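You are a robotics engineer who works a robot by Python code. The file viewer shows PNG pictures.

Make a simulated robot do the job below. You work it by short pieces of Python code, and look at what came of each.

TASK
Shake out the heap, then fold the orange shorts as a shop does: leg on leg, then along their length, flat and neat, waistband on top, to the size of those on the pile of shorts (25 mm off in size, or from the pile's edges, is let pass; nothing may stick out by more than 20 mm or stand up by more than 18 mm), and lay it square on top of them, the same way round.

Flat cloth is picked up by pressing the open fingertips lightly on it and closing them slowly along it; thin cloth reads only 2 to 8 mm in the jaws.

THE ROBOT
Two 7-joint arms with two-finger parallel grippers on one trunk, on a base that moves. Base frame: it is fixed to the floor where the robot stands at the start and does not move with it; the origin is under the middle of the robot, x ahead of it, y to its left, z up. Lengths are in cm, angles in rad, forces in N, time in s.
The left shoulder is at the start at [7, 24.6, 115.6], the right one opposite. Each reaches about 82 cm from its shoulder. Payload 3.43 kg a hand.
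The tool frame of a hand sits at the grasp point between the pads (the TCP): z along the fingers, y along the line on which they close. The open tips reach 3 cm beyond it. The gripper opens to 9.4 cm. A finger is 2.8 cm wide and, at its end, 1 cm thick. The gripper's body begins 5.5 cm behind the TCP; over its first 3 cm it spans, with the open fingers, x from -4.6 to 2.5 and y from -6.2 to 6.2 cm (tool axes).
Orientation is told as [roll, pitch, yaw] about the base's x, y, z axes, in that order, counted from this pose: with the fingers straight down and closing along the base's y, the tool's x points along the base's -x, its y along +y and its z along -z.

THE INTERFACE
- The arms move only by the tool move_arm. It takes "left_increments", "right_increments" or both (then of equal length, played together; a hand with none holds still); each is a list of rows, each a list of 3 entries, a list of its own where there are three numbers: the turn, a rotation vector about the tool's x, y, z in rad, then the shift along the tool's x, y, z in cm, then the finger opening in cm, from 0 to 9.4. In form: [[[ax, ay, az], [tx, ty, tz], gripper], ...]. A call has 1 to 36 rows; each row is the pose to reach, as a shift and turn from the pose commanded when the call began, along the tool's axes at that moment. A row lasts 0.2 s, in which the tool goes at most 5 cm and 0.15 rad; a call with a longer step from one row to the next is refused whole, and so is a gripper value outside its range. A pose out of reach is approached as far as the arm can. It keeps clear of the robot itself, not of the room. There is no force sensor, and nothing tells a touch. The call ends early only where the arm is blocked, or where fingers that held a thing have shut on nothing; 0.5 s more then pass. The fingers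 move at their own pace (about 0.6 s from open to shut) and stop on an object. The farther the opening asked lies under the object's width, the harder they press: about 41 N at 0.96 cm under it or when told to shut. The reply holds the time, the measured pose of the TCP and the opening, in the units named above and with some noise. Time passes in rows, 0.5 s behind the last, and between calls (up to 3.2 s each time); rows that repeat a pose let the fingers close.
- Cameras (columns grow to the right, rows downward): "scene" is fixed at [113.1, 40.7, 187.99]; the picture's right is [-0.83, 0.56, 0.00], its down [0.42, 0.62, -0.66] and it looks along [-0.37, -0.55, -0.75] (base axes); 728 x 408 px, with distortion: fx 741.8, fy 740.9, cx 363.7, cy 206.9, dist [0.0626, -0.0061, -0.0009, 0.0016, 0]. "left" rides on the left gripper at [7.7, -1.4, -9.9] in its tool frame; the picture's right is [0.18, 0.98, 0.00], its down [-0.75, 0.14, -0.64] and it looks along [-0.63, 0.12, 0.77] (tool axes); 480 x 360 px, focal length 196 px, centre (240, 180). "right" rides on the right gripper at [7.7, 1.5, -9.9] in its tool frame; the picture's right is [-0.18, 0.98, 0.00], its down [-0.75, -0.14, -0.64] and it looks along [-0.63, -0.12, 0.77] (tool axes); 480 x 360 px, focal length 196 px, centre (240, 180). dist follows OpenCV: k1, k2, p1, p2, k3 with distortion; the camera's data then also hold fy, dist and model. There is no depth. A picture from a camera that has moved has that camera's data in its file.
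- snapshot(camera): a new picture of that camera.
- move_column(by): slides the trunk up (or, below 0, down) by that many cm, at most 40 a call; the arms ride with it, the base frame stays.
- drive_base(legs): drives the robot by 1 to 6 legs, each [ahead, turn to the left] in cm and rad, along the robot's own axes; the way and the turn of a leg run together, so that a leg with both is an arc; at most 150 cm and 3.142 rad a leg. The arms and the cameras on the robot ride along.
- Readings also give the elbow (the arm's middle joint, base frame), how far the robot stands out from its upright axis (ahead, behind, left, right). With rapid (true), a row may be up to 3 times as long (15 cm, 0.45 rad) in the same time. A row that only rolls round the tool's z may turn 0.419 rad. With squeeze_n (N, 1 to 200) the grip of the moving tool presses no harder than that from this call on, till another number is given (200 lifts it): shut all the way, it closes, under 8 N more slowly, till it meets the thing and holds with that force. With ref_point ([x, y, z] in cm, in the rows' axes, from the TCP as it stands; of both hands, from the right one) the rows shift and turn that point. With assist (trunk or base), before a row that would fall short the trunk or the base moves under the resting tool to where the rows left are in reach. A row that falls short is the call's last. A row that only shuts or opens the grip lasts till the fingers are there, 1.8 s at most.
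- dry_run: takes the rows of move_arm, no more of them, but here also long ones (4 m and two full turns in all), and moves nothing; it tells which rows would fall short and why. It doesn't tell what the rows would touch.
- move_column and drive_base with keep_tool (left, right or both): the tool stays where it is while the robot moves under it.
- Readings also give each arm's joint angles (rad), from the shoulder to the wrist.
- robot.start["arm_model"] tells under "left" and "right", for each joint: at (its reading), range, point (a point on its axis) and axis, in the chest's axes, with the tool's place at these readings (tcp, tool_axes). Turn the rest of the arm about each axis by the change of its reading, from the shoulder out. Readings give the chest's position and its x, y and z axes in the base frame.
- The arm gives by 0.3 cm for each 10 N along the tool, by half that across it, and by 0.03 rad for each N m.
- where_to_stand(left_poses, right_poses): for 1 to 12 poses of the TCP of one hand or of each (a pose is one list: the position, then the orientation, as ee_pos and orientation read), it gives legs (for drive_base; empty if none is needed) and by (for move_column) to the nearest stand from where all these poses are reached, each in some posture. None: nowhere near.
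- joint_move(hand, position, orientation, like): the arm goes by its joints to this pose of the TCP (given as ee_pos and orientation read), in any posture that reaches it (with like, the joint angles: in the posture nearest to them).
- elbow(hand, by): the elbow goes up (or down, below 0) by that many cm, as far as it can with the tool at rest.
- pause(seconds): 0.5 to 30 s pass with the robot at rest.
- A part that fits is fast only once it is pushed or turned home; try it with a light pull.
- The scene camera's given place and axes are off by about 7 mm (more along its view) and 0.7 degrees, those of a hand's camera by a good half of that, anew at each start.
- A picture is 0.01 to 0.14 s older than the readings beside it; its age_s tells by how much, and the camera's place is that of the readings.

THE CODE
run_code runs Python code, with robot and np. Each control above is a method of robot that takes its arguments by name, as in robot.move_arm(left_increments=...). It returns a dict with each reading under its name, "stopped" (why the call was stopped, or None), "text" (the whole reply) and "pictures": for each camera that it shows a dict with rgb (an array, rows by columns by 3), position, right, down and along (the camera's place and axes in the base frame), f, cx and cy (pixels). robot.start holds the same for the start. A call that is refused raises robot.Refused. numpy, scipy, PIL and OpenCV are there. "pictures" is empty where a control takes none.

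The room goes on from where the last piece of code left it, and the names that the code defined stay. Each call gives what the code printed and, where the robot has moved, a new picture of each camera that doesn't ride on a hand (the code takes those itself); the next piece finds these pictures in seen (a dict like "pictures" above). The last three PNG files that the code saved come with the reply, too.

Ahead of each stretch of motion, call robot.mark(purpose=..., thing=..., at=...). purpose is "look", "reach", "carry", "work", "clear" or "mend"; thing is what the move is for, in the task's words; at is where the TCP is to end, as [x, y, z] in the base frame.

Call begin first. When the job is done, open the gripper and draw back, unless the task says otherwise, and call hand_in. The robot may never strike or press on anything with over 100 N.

Request:
begin()

```text
The code runs in /workdir/runs/start0.
clock: 0.0
left_ee_pos: [53.98, -0.16, 114.18]
left_orientation: [0.0, -0.002, 0.0]
left_grip_width: 9.4
left_joint angles: [2.466, -0.127, 0.641, 1.131, 0.199, -1.665, 1.145]
left_elbow: [26.7, 19.2, 136.4]
right_ee_pos: [37.75, -30.41, 103.32]
right_orientation: [0.002, 0.002, -0.002]
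right_grip_width: 9.4
right_joint angles: [2.958, -0.323, -0.312, 2.269, 0.754, -0.997, -0.337]
right_elbow: [14.8, -16.3, 142.4]
trunk travel left (down, up): [-73.6, 10.4]
robot x, y, heading: [0.13, 0.0, -0.002]
stands out: [60.0, 27.0, 31.0, 37.0]
chest position: [0.02, -0.01, 115.61]
chest axes: [[1.0, 0.0, -0.0001], [0.0, 1.0, 0.0001], [0.0001, -0.0001, 1.0]]
at 0 s; pictures: scene
```

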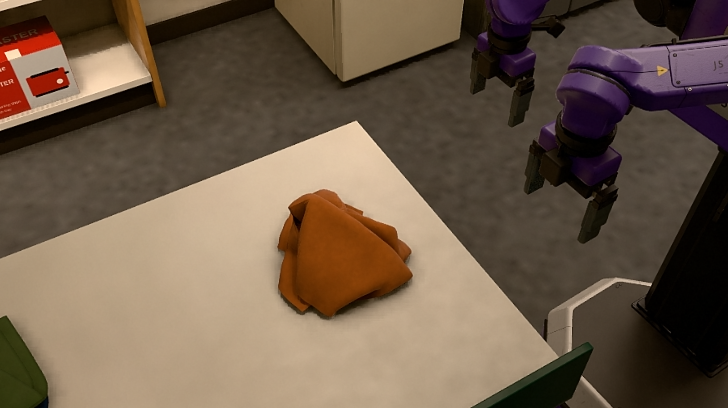

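```python
from PIL import Image
import numpy as np, cv2
print({k:(v if k not in('pictures','arm_model','text') else '...') for k,v in robot.start.items()})
print(robot.start['arm_model'])
for c in ['scene','left','right']:
    r=robot.snapshot(camera=c)
    p=r['pictures'][c]
    print(c,{k:v for k,v in p.items() if k!='rgb'})
    im=Image.fromarray(p['rgb']); im=im.resize((im.width*2,im.height*2),Image.LANCZOS); im.save(f'{c}0.png')
print(r['text'])
```

```text
{'stopped': None, 'text': '...', 'clock': 0.0, 'left_ee_pos': [53.98, -0.16, 114.18], 'left_orientation': [0.0, -0.002, 0.0], 'left_grip_width': 9.4, 'left_joint angles': [2.466, -0.127, 0.641, 1.131, 0.199, -1.665, 1.145], 'left_elbow': [26.7, 19.2, 136.4], 'right_ee_pos': [37.75, -30.41, 103.32], 'right_orientation': [0.002, 0.002, -0.002], 'right_grip_width': 9.4, 'right_joint angles': [2.958, -0.323, -0.312, 2.269, 0.754, -0.997, -0.337], 'right_elbow': [14.8, -16.3, 142.4], 'trunk travel left (down, up)': [-73.6, 10.4], 'robot x, y, heading': [0.13, 0.0, -0.002], 'stands out': [60.0, 27.0, 31.0, 37.0], 'chest position': [0.02, -0.01, 115.61], 'chest axes': [[1.0, 0.0, -0.0001], [0.0, 1.0, 0.0001], [0.0001, -0.0001, 1.0]], 'pictures': '...', 'arm_model': '...'}
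{'left': {'at': [2.46598, -0.12689, 0.64054, 1.13167, 0.19844, -1.66487, 1.14546], 'range': [[-1.15192, 2.96706], [-0.40143, 2.56563], [-2.56563, 2.56563], [0.03491, 2.51327], [-2.86234, 2.86234], [-2.86234, 2.86234], [-3.00197, 3.00197]], 'point': [[6.98, 17.72, 0.01], [6.98, 24.64, 0.01], [12.37, 23.54, 6.73], [26.66, 19.22, 20.76], [36.02, 13.31, 21.64], [53.93, -0.12, 17.59], [53.93, -0.13, 12.09]], 'axis': [[0.0, -1.0, 0.0001], [-0.7804, 0.0, 0.6253], [-0.6202, 0.1264, -0.7742], [0.5298, 0.7953, -0.2946], [-0.7873, 0.5904, 0.178], [-0.7897, -0.3564, 0.4993], [-0.0015, 0.0009, 1.0]], 'slides': [False, False, False, False, False, False, False], 'tcp': [53.95, -0.14, -1.41], 'tool_axes': [[-1.0, 0.0005, -0.0015], [0.0005, 1.0, -0.0009], [0.0015, -0.0009, -1.0]]}, 'right': {'at': [2.95903, -0.32254, -0.31206, 2.2691, 0.75363, -0.99606, -0.33615], 'range': [[-1.15192, 2.96706], [-0.40143, 2.56563], [-2.56563, 2.56563], [0.03491, 2.51327], [-2.86234, 2.86234], [-2.86234, 2.86234], [-3.00197, 3.00197]], 'point': [[6.98, -17.7, 0.01], [6.98, -24.62, 0.01], [8.48, -21.87, 8.11], [14.79, -16.3, 26.79], [23.64, -20.71, 21.71], [37.73, -30.42, 6.73], [37.73, -30.41, 1.23]], 'axis': [[0.0, -1.0, 0.0001], [0.9834, 0.0, -0.1814], [0.172, 0.317, 0.9327], [0.2472, 0.9026, -0.3524], [0.6197, -0.4268, -0.6586], [-0.2875, -0.8164, -0.5009], [-0.0006, 0.0011, -1.0]], 'slides': [False, False, False, False, False, False, False], 'tcp': [37.72, -30.4, -12.27], 'tool_axes': [[-1.0, 0.0019, 0.0006], [0.0019, 1.0, 0.0011], [-0.0006, 0.0011, -1.0]]}}
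scene {'position': array([113.1 ,  40.7 , 187.99]), 'right': array([-0.8296,  0.5583,  0.    ]), 'down': array([ 0.4179,  0.6209, -0.6632]), 'along': array([-0.3703, -0.5502, -0.7485]), 'f': 741.8, 'cx': 363.7, 'cy': 206.9, 'fy': 740.9, 'dist': array([ 0.0626, -0.0061, -0.0009,  0.0016,  0.    ]), 'model': 'radial', 'age_s': 0.07}
left {'position': array([ 46.24,  -1.58, 124.17]), 'right': array([-1.833e-01,  9.831e-01, -7.000e-04]), 'down': array([0.7524, 0.1407, 0.6435]), 'along': array([ 0.6327,  0.1175, -0.7654]), 'f': 196.5, 'cx': 240.0, 'cy': 180.0, 'age_s': 0.038}
right {'position': array([ 30.09, -28.97, 113.25]), 'right': array([0.1861, 0.9826, 0.0015]), 'down': array([ 0.7534, -0.1437,  0.6416]), 'along': array([ 0.6307, -0.1181, -0.767 ]), 'f': 196.5, 'cx': 240.0, 'cy': 180.0, 'age_s': 0.035}
taken
at 0 s; pictures: scene0.png, left0.png, right0.png
```

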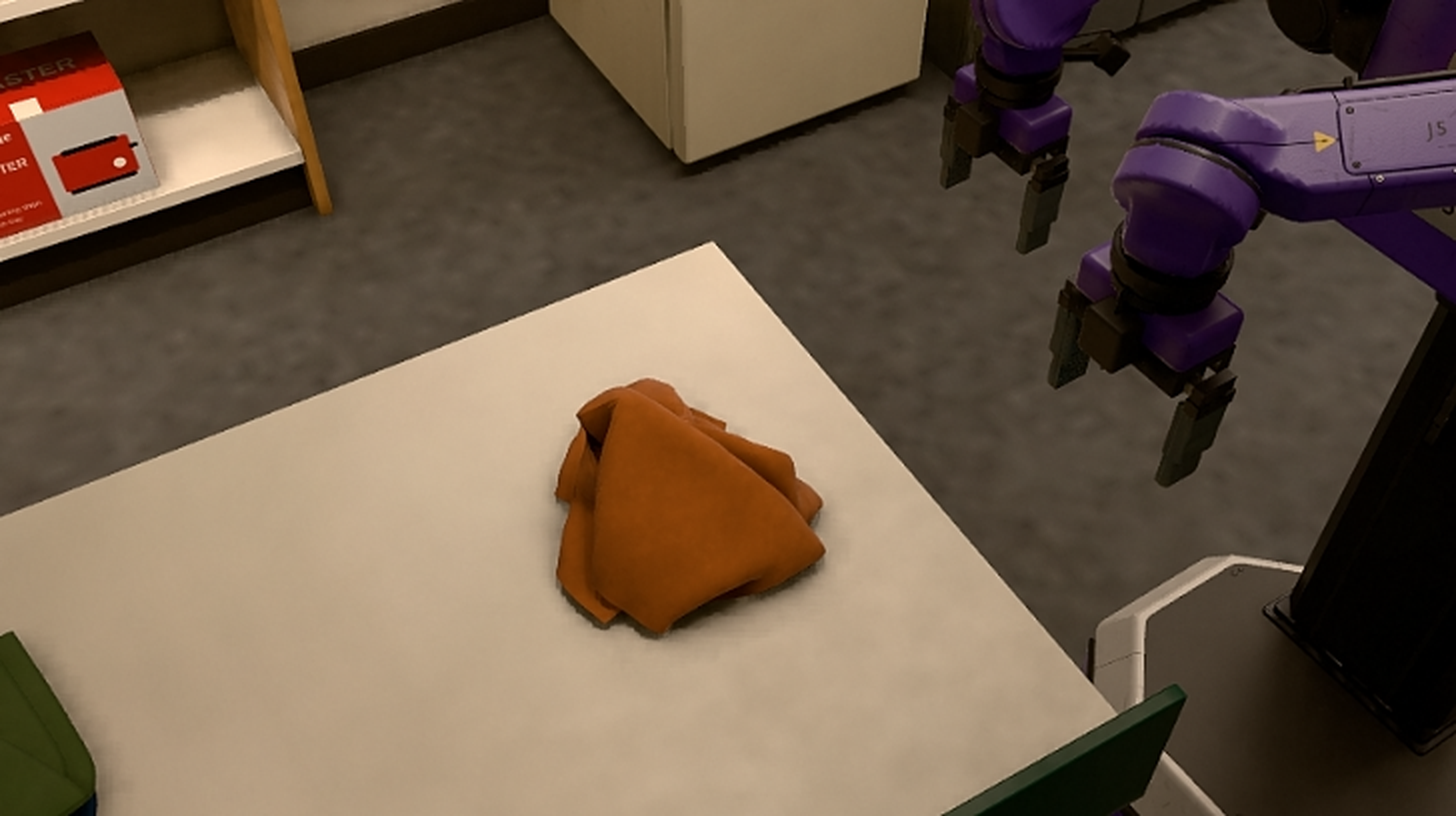

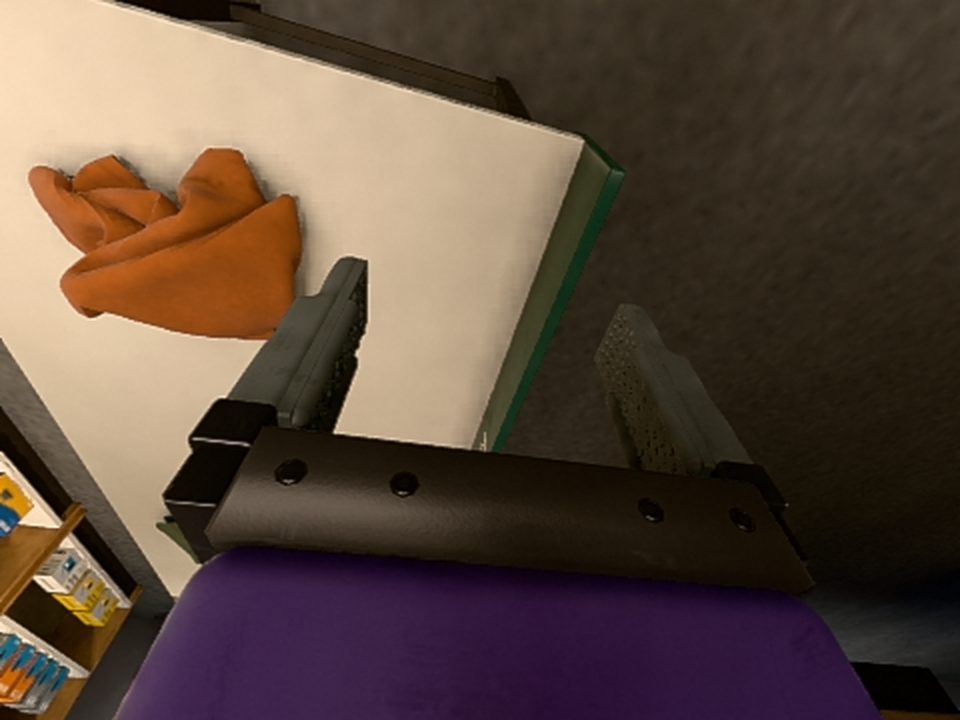

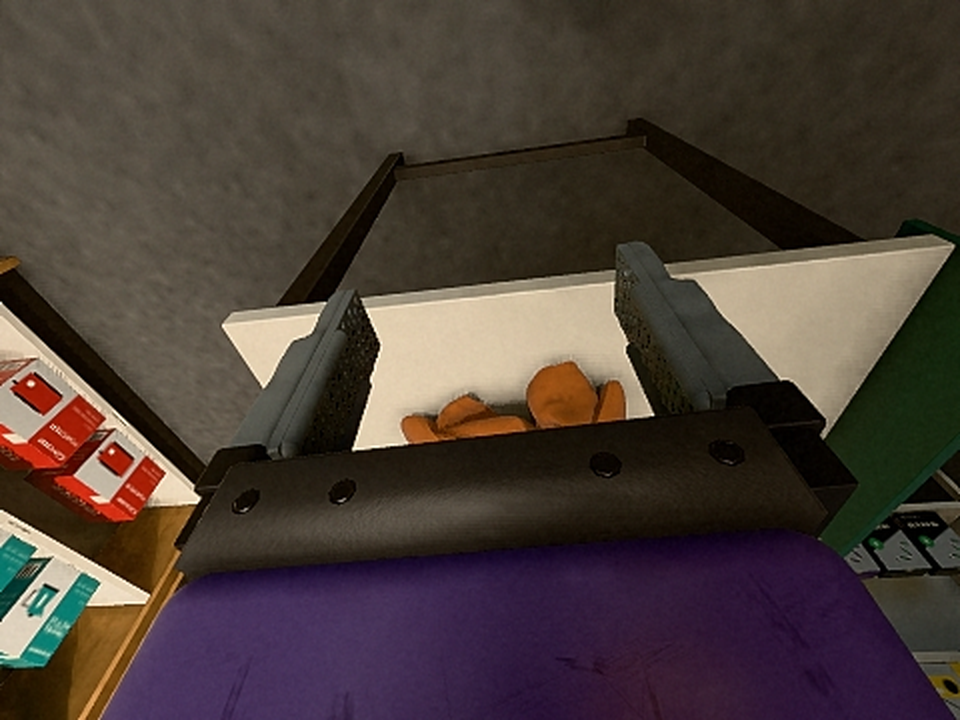

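```python
from scipy.spatial.transform import Rotation as Rot
def snap(c): return robot.snapshot(camera=c)['pictures'][c]
def ray(p,u,v):
    if 'dist' in p and p.get('dist') is not None:
        K=np.array([[p['f'],0,p['cx']],[0,p.get('fy',p['f']),p['cy']],[0,0,1]])
        x,y=cv2.undistortPoints(np.array([[[u,v]]],float),K,np.array(p['dist']))[0,0]
    else:
        x,y=(u-p['cx'])/p['f'],(v-p['cy'])/p['f']
    d=np.array(p['along'])+x*np.array(p['right'])+y*np.array(p['down'])
    return np.array(p['position'],float),d/np.linalg.norm(d)
def onz(p,u,v,z):
    o,d=ray(p,u,v); return o+d*(z-o[2])/d[2]
def proj(p,X):
    X=np.atleast_2d(np.array(X,float))-p['position']
    x=X@p['right'];y=X@p['down'];z=X@p['along']
    x=x/z;y=y/z
    if 'dist' in p and p.get('dist') is not None:
        k1,k2,p1,p2,k3=p['dist'];r2=x*x+y*y;f=1+k1*r2+k2*r2*r2
        x,y=x*f+2*p1*x*y+p2*(r2+2*x*x),y*f+p1*(r2+2*y*y)+2*p2*x*y
    return np.stack([p['cx']+p['f']*x,p['cy']+p.get('fy',p['f'])*y],-1)
def tri(*obs):
    A=np.zeros((3,3));b=np.zeros(3);rs=[]
    for p,u,v in obs:
        o,d=ray(p,u,v);M=np.eye(3)-np.outer(d,d);A+=M;b+=M@o;rs.append((o,M))
    X=np.linalg.solve(A,b)
    return X.round(2),[round(float(np.linalg.norm(M@(X-o))),2) for o,M in rs]
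S0,L0,R0=snap('scene'),snap('left'),snap('right')
print(tri((S0,356.5,120.5),(R0,111,162.5)))
print(tri((L0,291.5,69),(R0,476.5,123)))
print('board top',tri((L0,311,87),(S0,592,348)))
print('heap tip',tri((S0,412,276),(L0,146,98)))
def ortho(p,z,x0,x1,y0,y1,s=8):
    # picture: up=+x, left=+y
    xs=np.arange(x1,x0,-1/s);ys=np.arange(y1,y0,-1/s)
    X,Y=np.meshgrid(xs,ys,indexing='ij')
    P=np.stack([X.ravel(),Y.ravel(),np.full(X.size,z)],-1)
    uv=proj(p,P).astype(np.float32)
    uv[((P-p['position'])@p['along'])<1]=-100
    uv=uv.reshape(X.shape+(2,))
    im=cv2.remap(np.ascontiguousarray(p['rgb']),uv[...,0],uv[...,1],cv2.INTER_CUBIC)
    return im
def grid(im,x0,x1,y0,y1,s=8,step=10):
    im=im.copy()
    for x in range(int(np.ceil(x0/step)*step),int(x1)+1,step):
        r=int((x1-x)*s);ov=im.copy();cv2.line(ov,(0,r),(im.shape[1],r),(0,255,255),1);im=cv2.addWeighted(ov,.35,im,.65,0);cv2.putText(im,str(x),(2,r-2),0,.45,(255,255,0),1)
    for y in range(int(np.ceil(y0/step)*step),int(y1)+1,step):
        c=int((y1-y)*s);ov=im.copy();cv2.line(ov,(c,0),(c,im.shape[0]),(0,255,255),1);im=cv2.addWeighted(ov,.35,im,.65,0);cv2.putText(im,str(y),(c+2,12),0,.45,(255,255,0),1)
    return im
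def osave(name,p,z,x0,x1,y0,y1,s=8,step=10):
    im=grid(ortho(p,z,x0,x1,y0,y1,s),x0,x1,y0,y1,s,step);Image.fromarray(im).save(name);return im
```

```text
(array([ 47.62, -59.06,  80.77]), [0.4, 0.4])
(array([52.53, 10.07, 79.68]), [0.0, 0.0])
board top (array([52.68, 11.3 , 90.72]), [0.23, 0.23])
heap tip (array([ 62.82, -18.54,  82.22]), [0.25, 0.25])
at 0 s; pictures: none, as the robot has not moved
```

```python
osave('a.png',S0,80,35,175,-85,35,6)
osave('b.png',L0,80,35,175,-85,35,6)
```

```text
at 0 s; pictures: a.png, b.png
```

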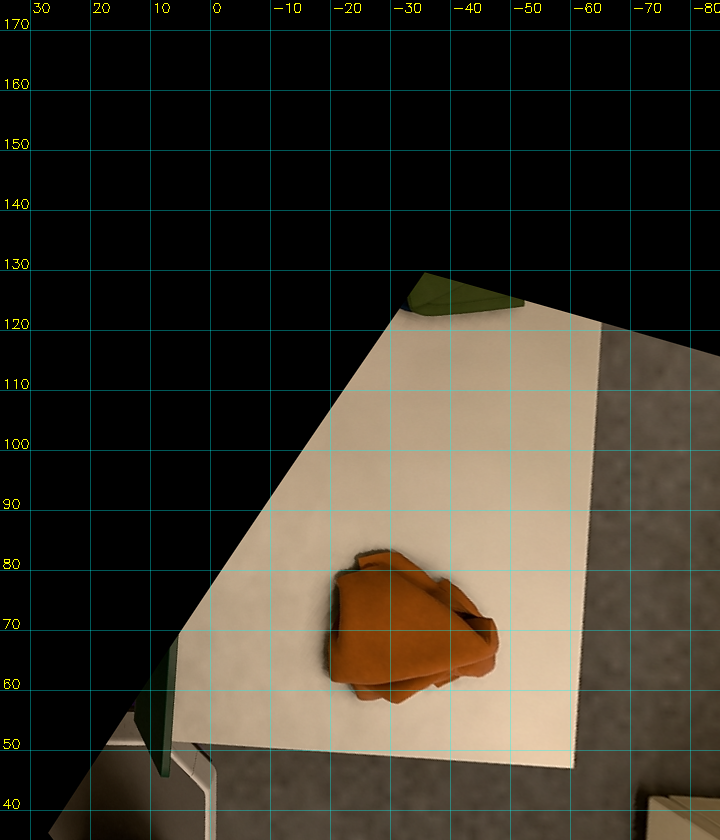

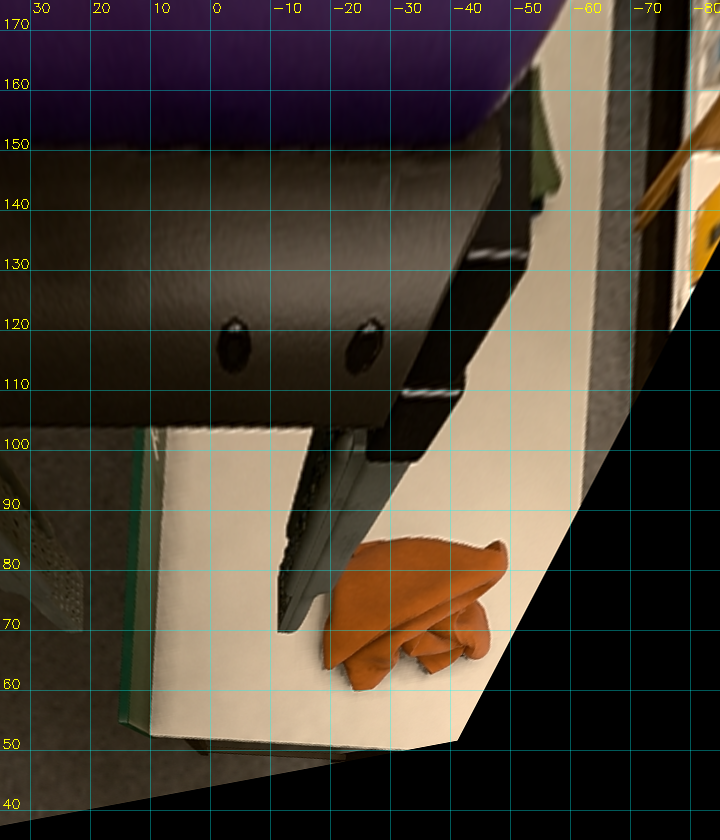

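```python
osave('a.png',S0,0,-100,220,-260,80,2.5,20)
osave('b.png',R0,0,-100,220,-260,80,2.5,20)
osave('c.png',L0,0,-100,220,-260,80,2.5,20)
for uv in [(343,82),(163,107),(460,39),(275,8)]: print(onz(S0,*uv,0))
```

```text
[ -10.10920889 -157.11065476    0.        ]
[  55.27712256 -182.706193      0.        ]
[ -66.28407068 -153.28806628    0.        ]
[ -12.91662176 -216.68441325    0.        ]
at 0 s; pictures: a.png, b.png, c.png
```

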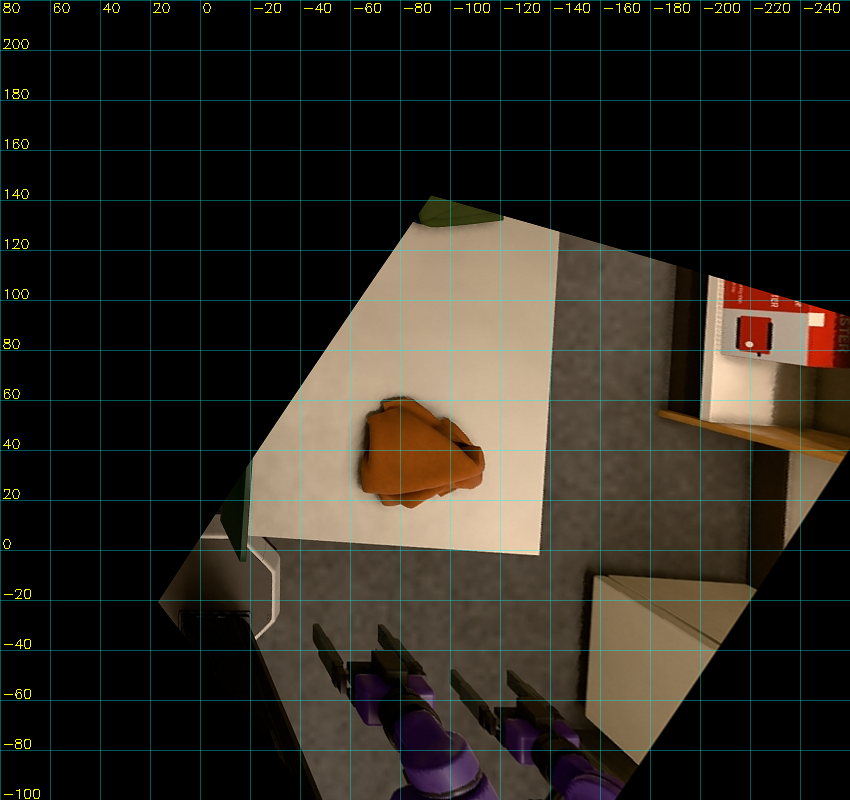

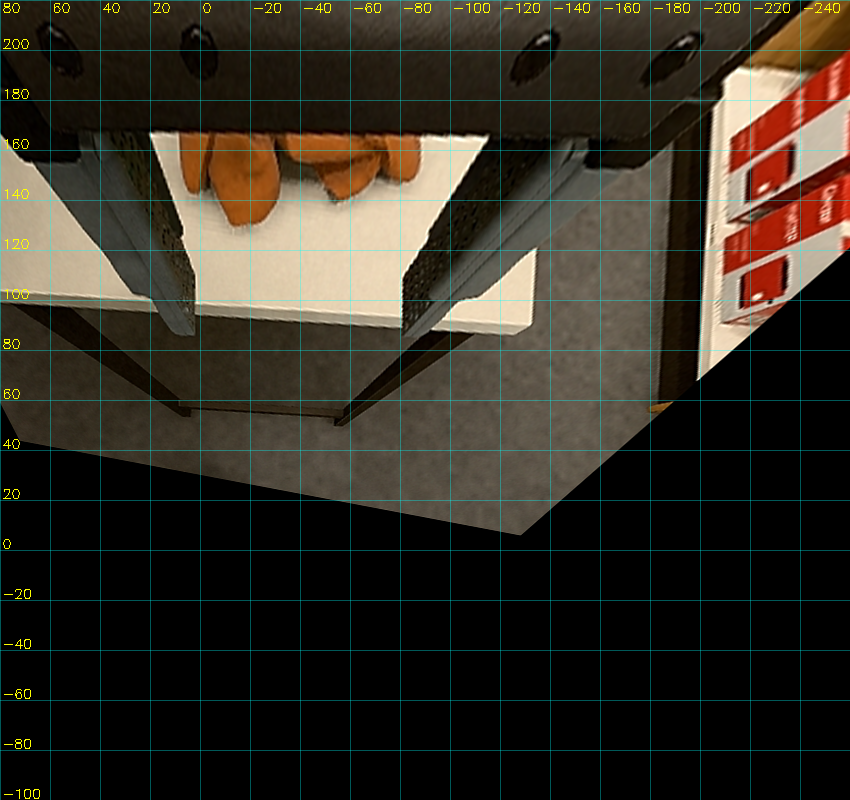

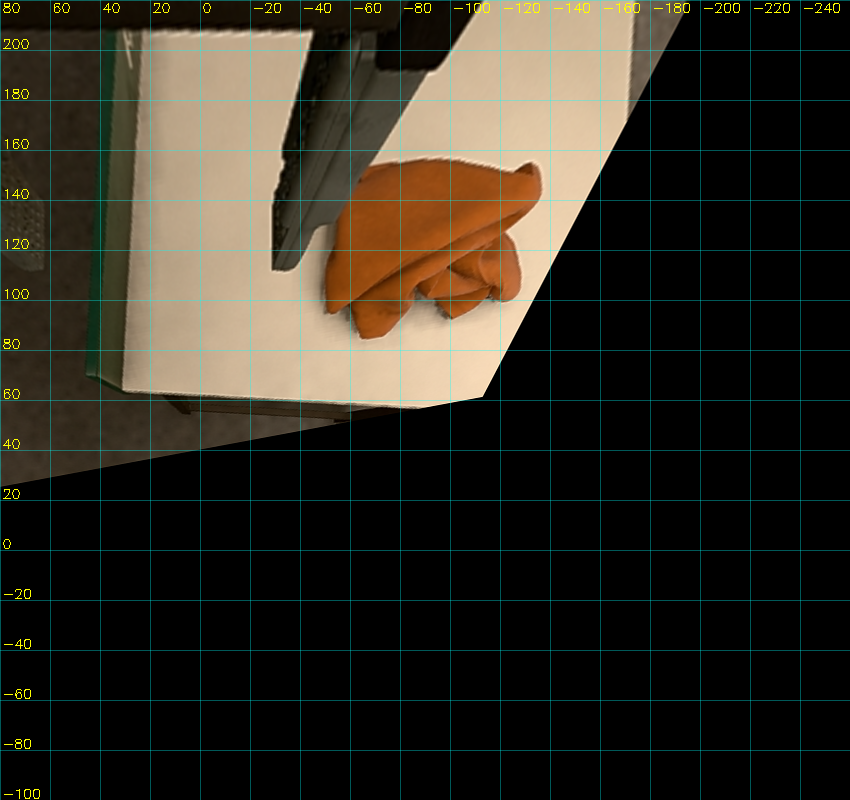

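```python
def avg(c,n=6):
    ps=[snap(c) for _ in range(n)]
    p=dict(ps[-1]);p['rgb']=np.mean([q['rgb'].astype(float) for q in ps],0).round().astype(np.uint8);return p
def crop(p,u0,v0,u1,v1,s,name=None,gain=1.0,gamma=1.0,rot=False):
    a=p['rgb'][v0:v1,u0:u1].astype(float)/255
    a=np.clip((a*gain)**gamma,0,1)
    im=Image.fromarray((a*255).astype(np.uint8)).resize((int((u1-u0)*s),int((v1-v0)*s)),Image.BICUBIC)
    if rot: im=im.rotate(180)
    if name: im.save(name)
    return im
S0,L0,R0=avg('scene'),avg('left'),avg('right')
crop(S0,260,175,430,330,6,'a.png',1.4,.8)
crop(L0,0,60,170,185,7,'b.png',1.2,.8)
crop(S0,0,300,100,408,7,'c.png',2.2,.8)
```

```text
at 0 s; pictures: a.png, b.png, c.png
```

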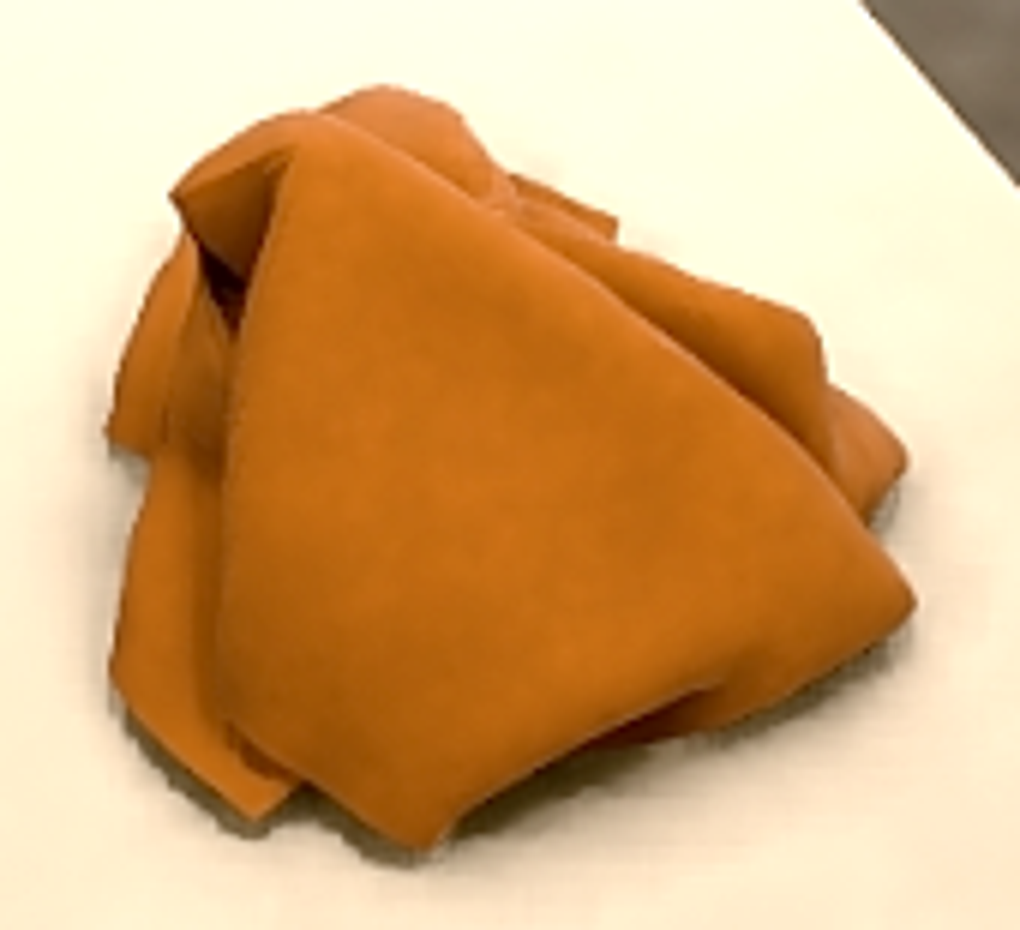

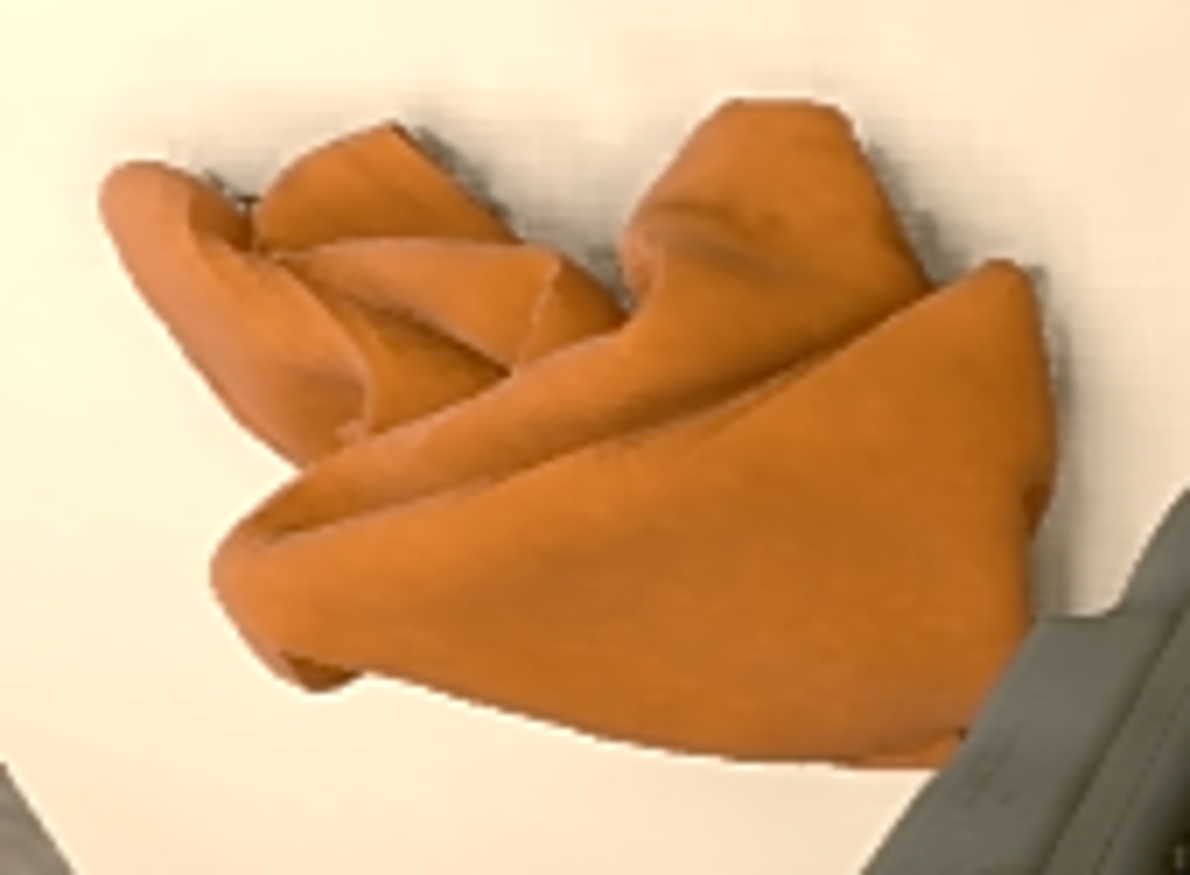

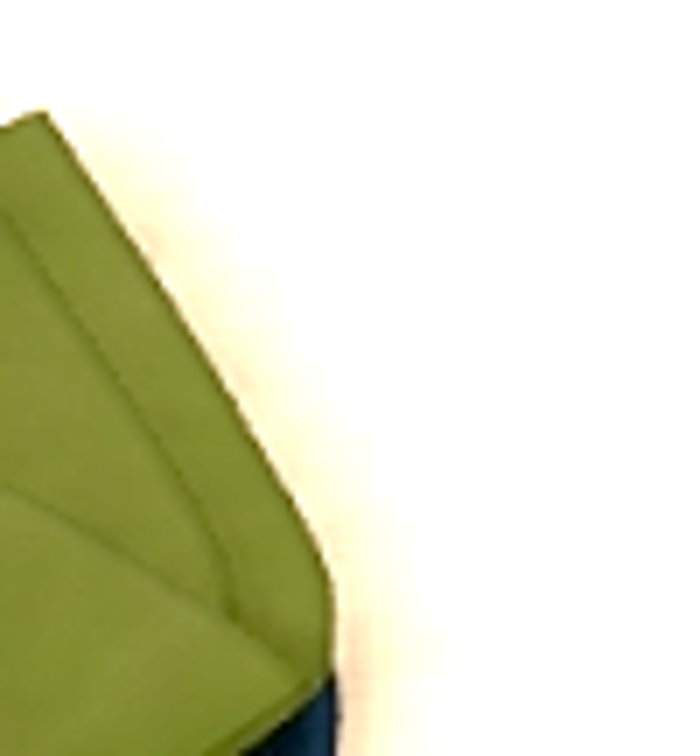

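```python
robot.mark(purpose='reach',thing='orange shorts',at=[89,-38,114])
r=robot.drive_base(legs=[[0,-1.569],[60,0],[86.4,1.571],[6,0],[20,0.8]])
print(r['text'])
L1,R1=avg('left'),avg('right')
crop(L1,0,0,480,360,2,'a.png',rot=True);crop(R1,0,0,480,360,2,'b.png',rot=True)
```

```text
clock: 14.5
left_ee_pos: [116.87, -65.46, 114.18]
left_orientation: [0.0, 0.0, 0.833]
left_grip_width: 9.4
left_joint angles: [2.466, -0.129, 0.639, 1.131, 0.201, -1.665, 1.145]
left_elbow: [84.2, -72.7, 136.4]
right_ee_pos: [128.34, -97.84, 103.31]
right_orientation: [0.002, 0.002, 0.831]
right_grip_width: 9.4
right_joint angles: [2.96, -0.319, -0.312, 2.269, 0.749, -0.995, -0.335]
right_elbow: [102.5, -105.4, 142.4]
trunk travel left (down, up): [-73.6, 10.4]
robot x, y, heading: [80.65, -105.81, 0.839]
stands out: [60.0, 27.0, 31.0, 37.0]
chest position: [80.44, -105.25, 115.61]
chest axes: [[0.673, 0.7396, -0.0006], [-0.7396, 0.673, -0.0002], [0.0002, 0.0006, 1.0]]
cut short: leg 3
at 15 s; pictures: scene, a.png, b.png
```

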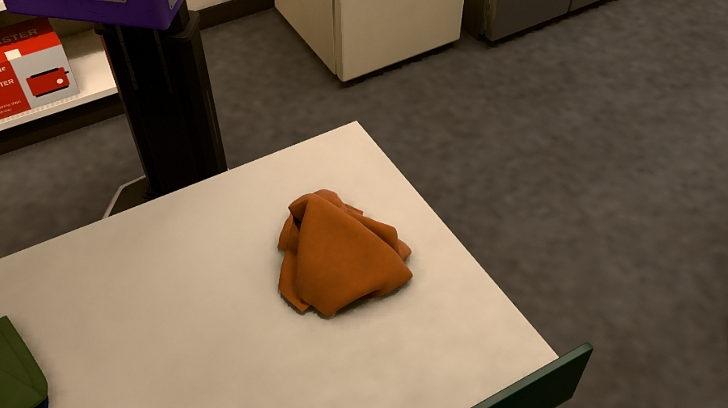

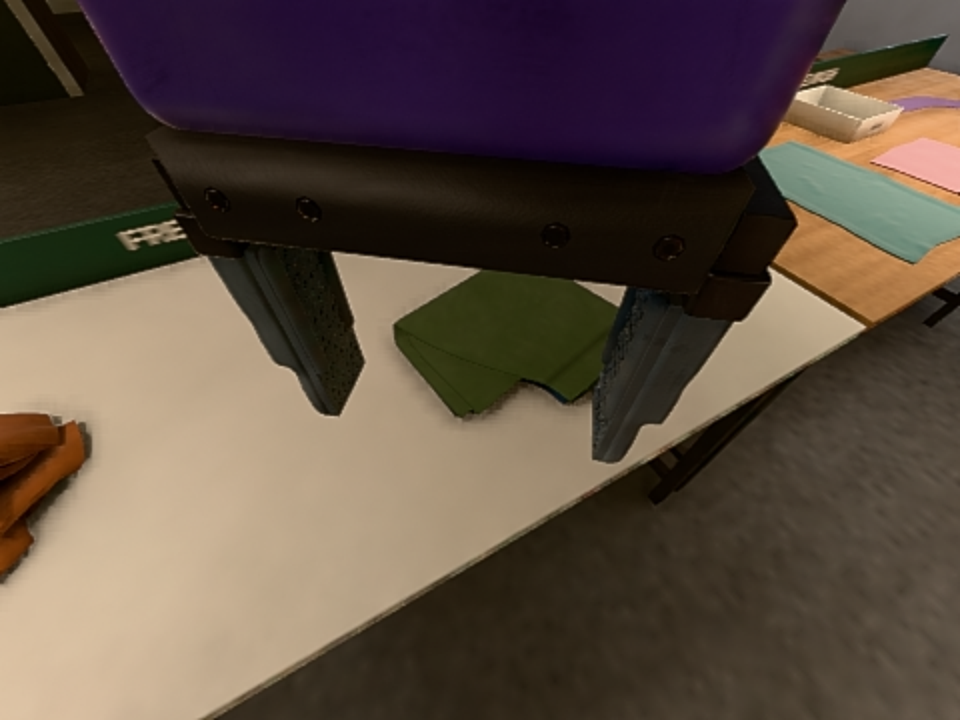

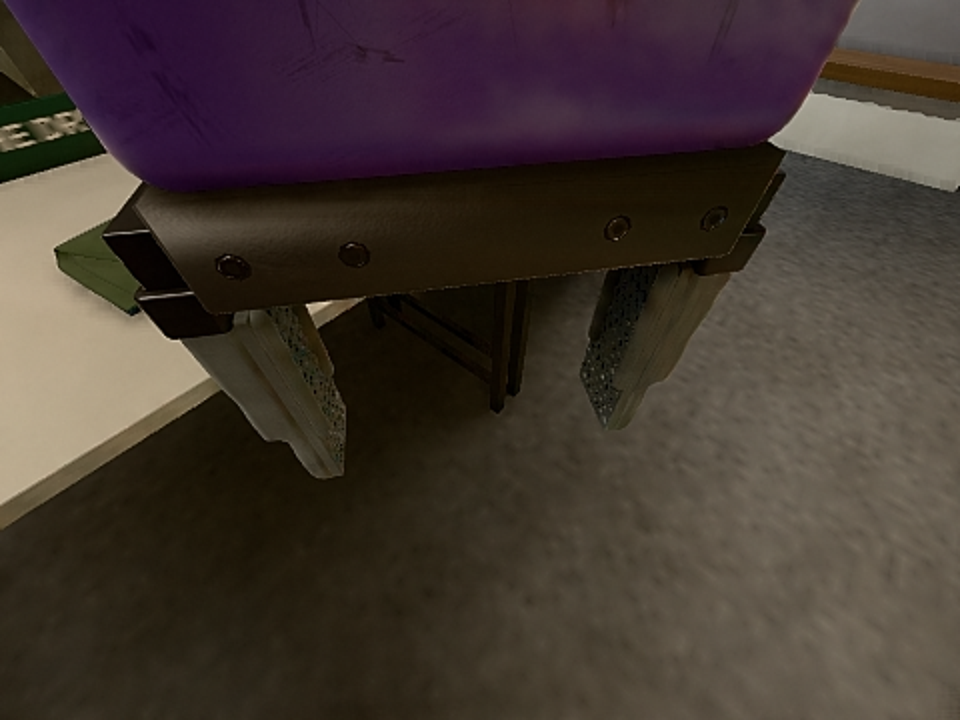

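```python
print(r['stopped'], [k for k in r])
print({k:v for k,v in L1.items() if k!='rgb'})
crop(L1,160,140,300,235,8,'a.png',2.2,.8,rot=True)
def osave(name,p,z,x0,x1,y0,y1,s=8,step=10,gain=1,gamma=1):
    im=ortho(p,z,x0,x1,y0,y1,s)
    im=(np.clip(im/255*gain,0,1)**gamma*255).astype(np.uint8)
    im=grid(im,x0,x1,y0,y1,s,step);Image.fromarray(im).save(name);return im
osave('b.png',L1,84,115,170,-70,-15,16,5,2,.8)
crop(R1,400,190,480,260,10,'c.png',2.2,.8,rot=True)
```

```text
None ['stopped', 'text', 'clock', 'left_ee_pos', 'left_orientation', 'left_grip_width', 'left_joint angles', 'left_elbow', 'right_ee_pos', 'right_orientation', 'right_grip_width', 'right_joint angles', 'right_elbow', 'trunk travel left (down, up)', 'robot x, y, heading', 'stands out', 'chest position', 'chest axes', 'cut short', 'pictures']
{'position': array([112.71, -72.13, 124.18]), 'right': array([-0.8504,  0.5263, -0.0015]), 'down': array([0.4023, 0.6518, 0.6429]), 'along': array([ 0.3393,  0.546 , -0.766 ]), 'f': 196.5, 'cx': 240.0, 'cy': 180.0, 'age_s': 0.028}
at 15 s; pictures: a.png, b.png, c.png
```

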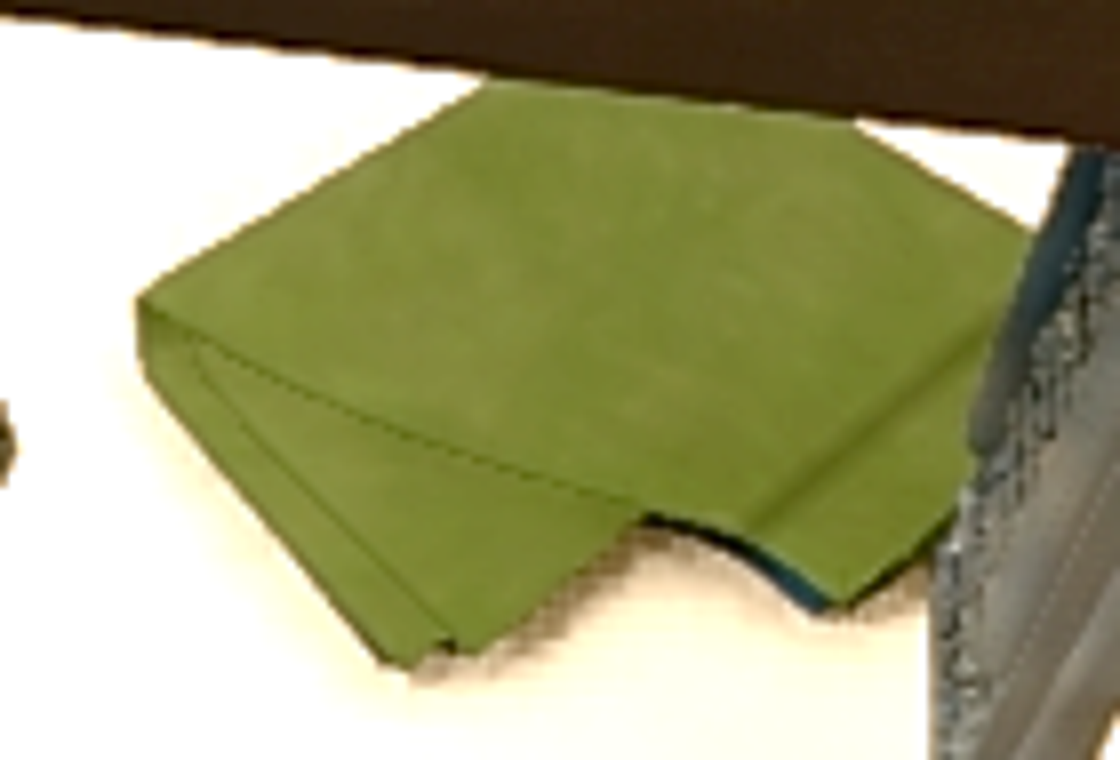

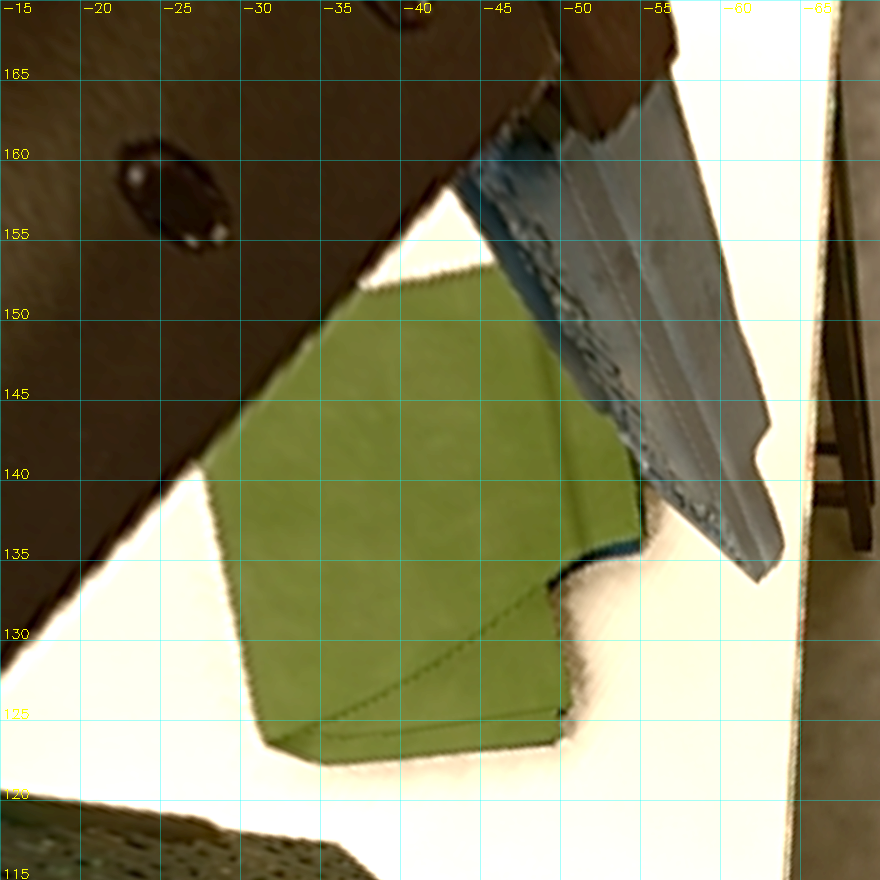

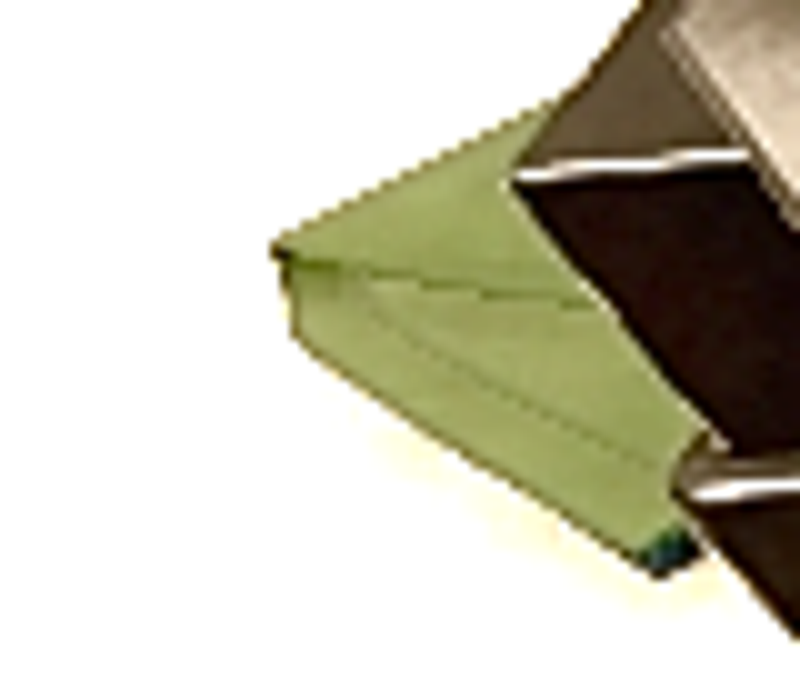

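```python
r=robot.drive_base(legs=[[16,0.668]])
print(r['text'])
L2,R2=avg('left'),avg('right')
crop(L2,0,0,480,360,2,'a.png',rot=True);crop(R2,0,0,480,360,2,'b.png',rot=True)
```

```text
clock: 17.1
left_ee_pos: [90.96, -36.67, 114.17]
left_orientation: [-0.002, 0.0, 1.494]
left_grip_width: 9.4
left_joint angles: [2.466, -0.129, 0.639, 1.129, 0.202, -1.667, 1.145]
left_elbow: [69.7, -62.6, 136.4]
right_ee_pos: [119.95, -55.2, 103.32]
right_orientation: [0.002, 0.002, 1.494]
right_grip_width: 9.4
right_joint angles: [2.96, -0.319, -0.312, 2.269, 0.749, -0.995, -0.333]
right_elbow: [104.3, -77.1, 142.4]
trunk travel left (down, up): [-73.6, 10.4]
robot x, y, heading: [86.97, -90.5, 1.497]
stands out: [60.0, 27.0, 31.0, 37.0]
chest position: [86.76, -90.5, 115.61]
chest axes: [[0.0753, 0.9972, -0.0008], [-0.9972, 0.0753, -0.0003], [-0.0003, 0.0008, 1.0]]
at 17 s; pictures: scene, a.png, b.png
```

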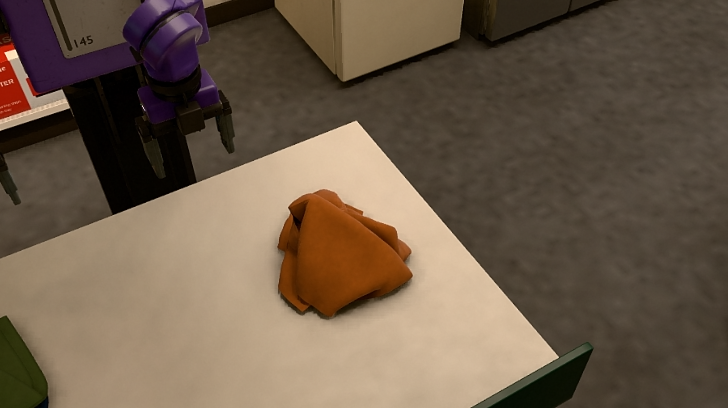

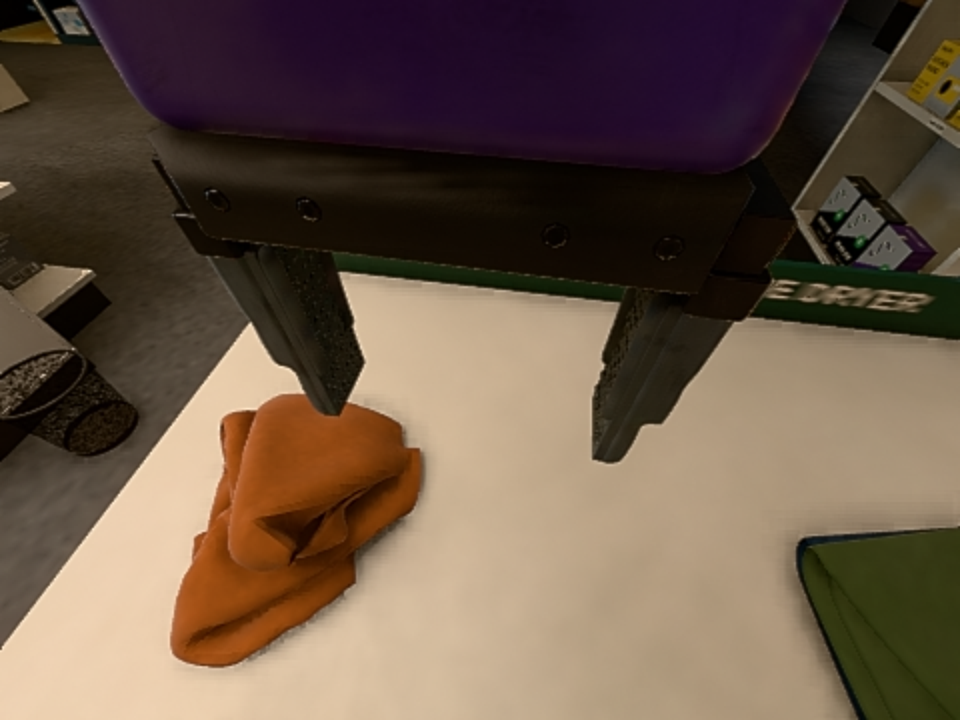

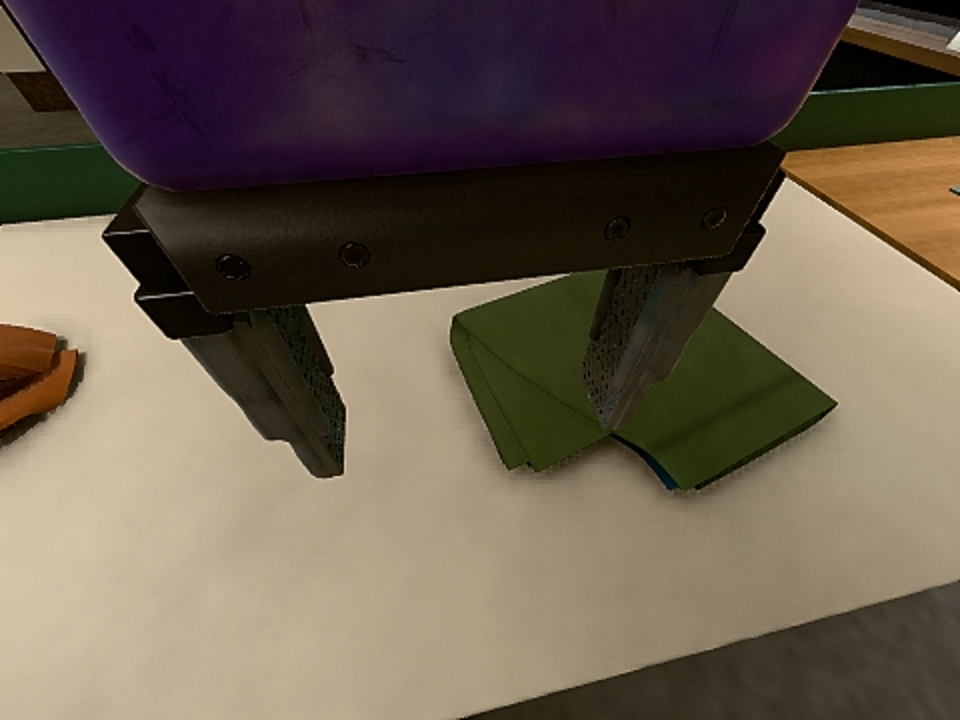

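```python
S2=avg('scene')
crop(L2,260,15,405,175,7,'a.png',1.4,.8,rot=True)
crop(R2,50,105,265,235,6,'b.png',2.2,.8,rot=True)
crop(L2,0,0,100,110,8,'c.png',2.2,.8,rot=True)
```

```text
at 17 s; pictures: a.png, b.png, c.png
```

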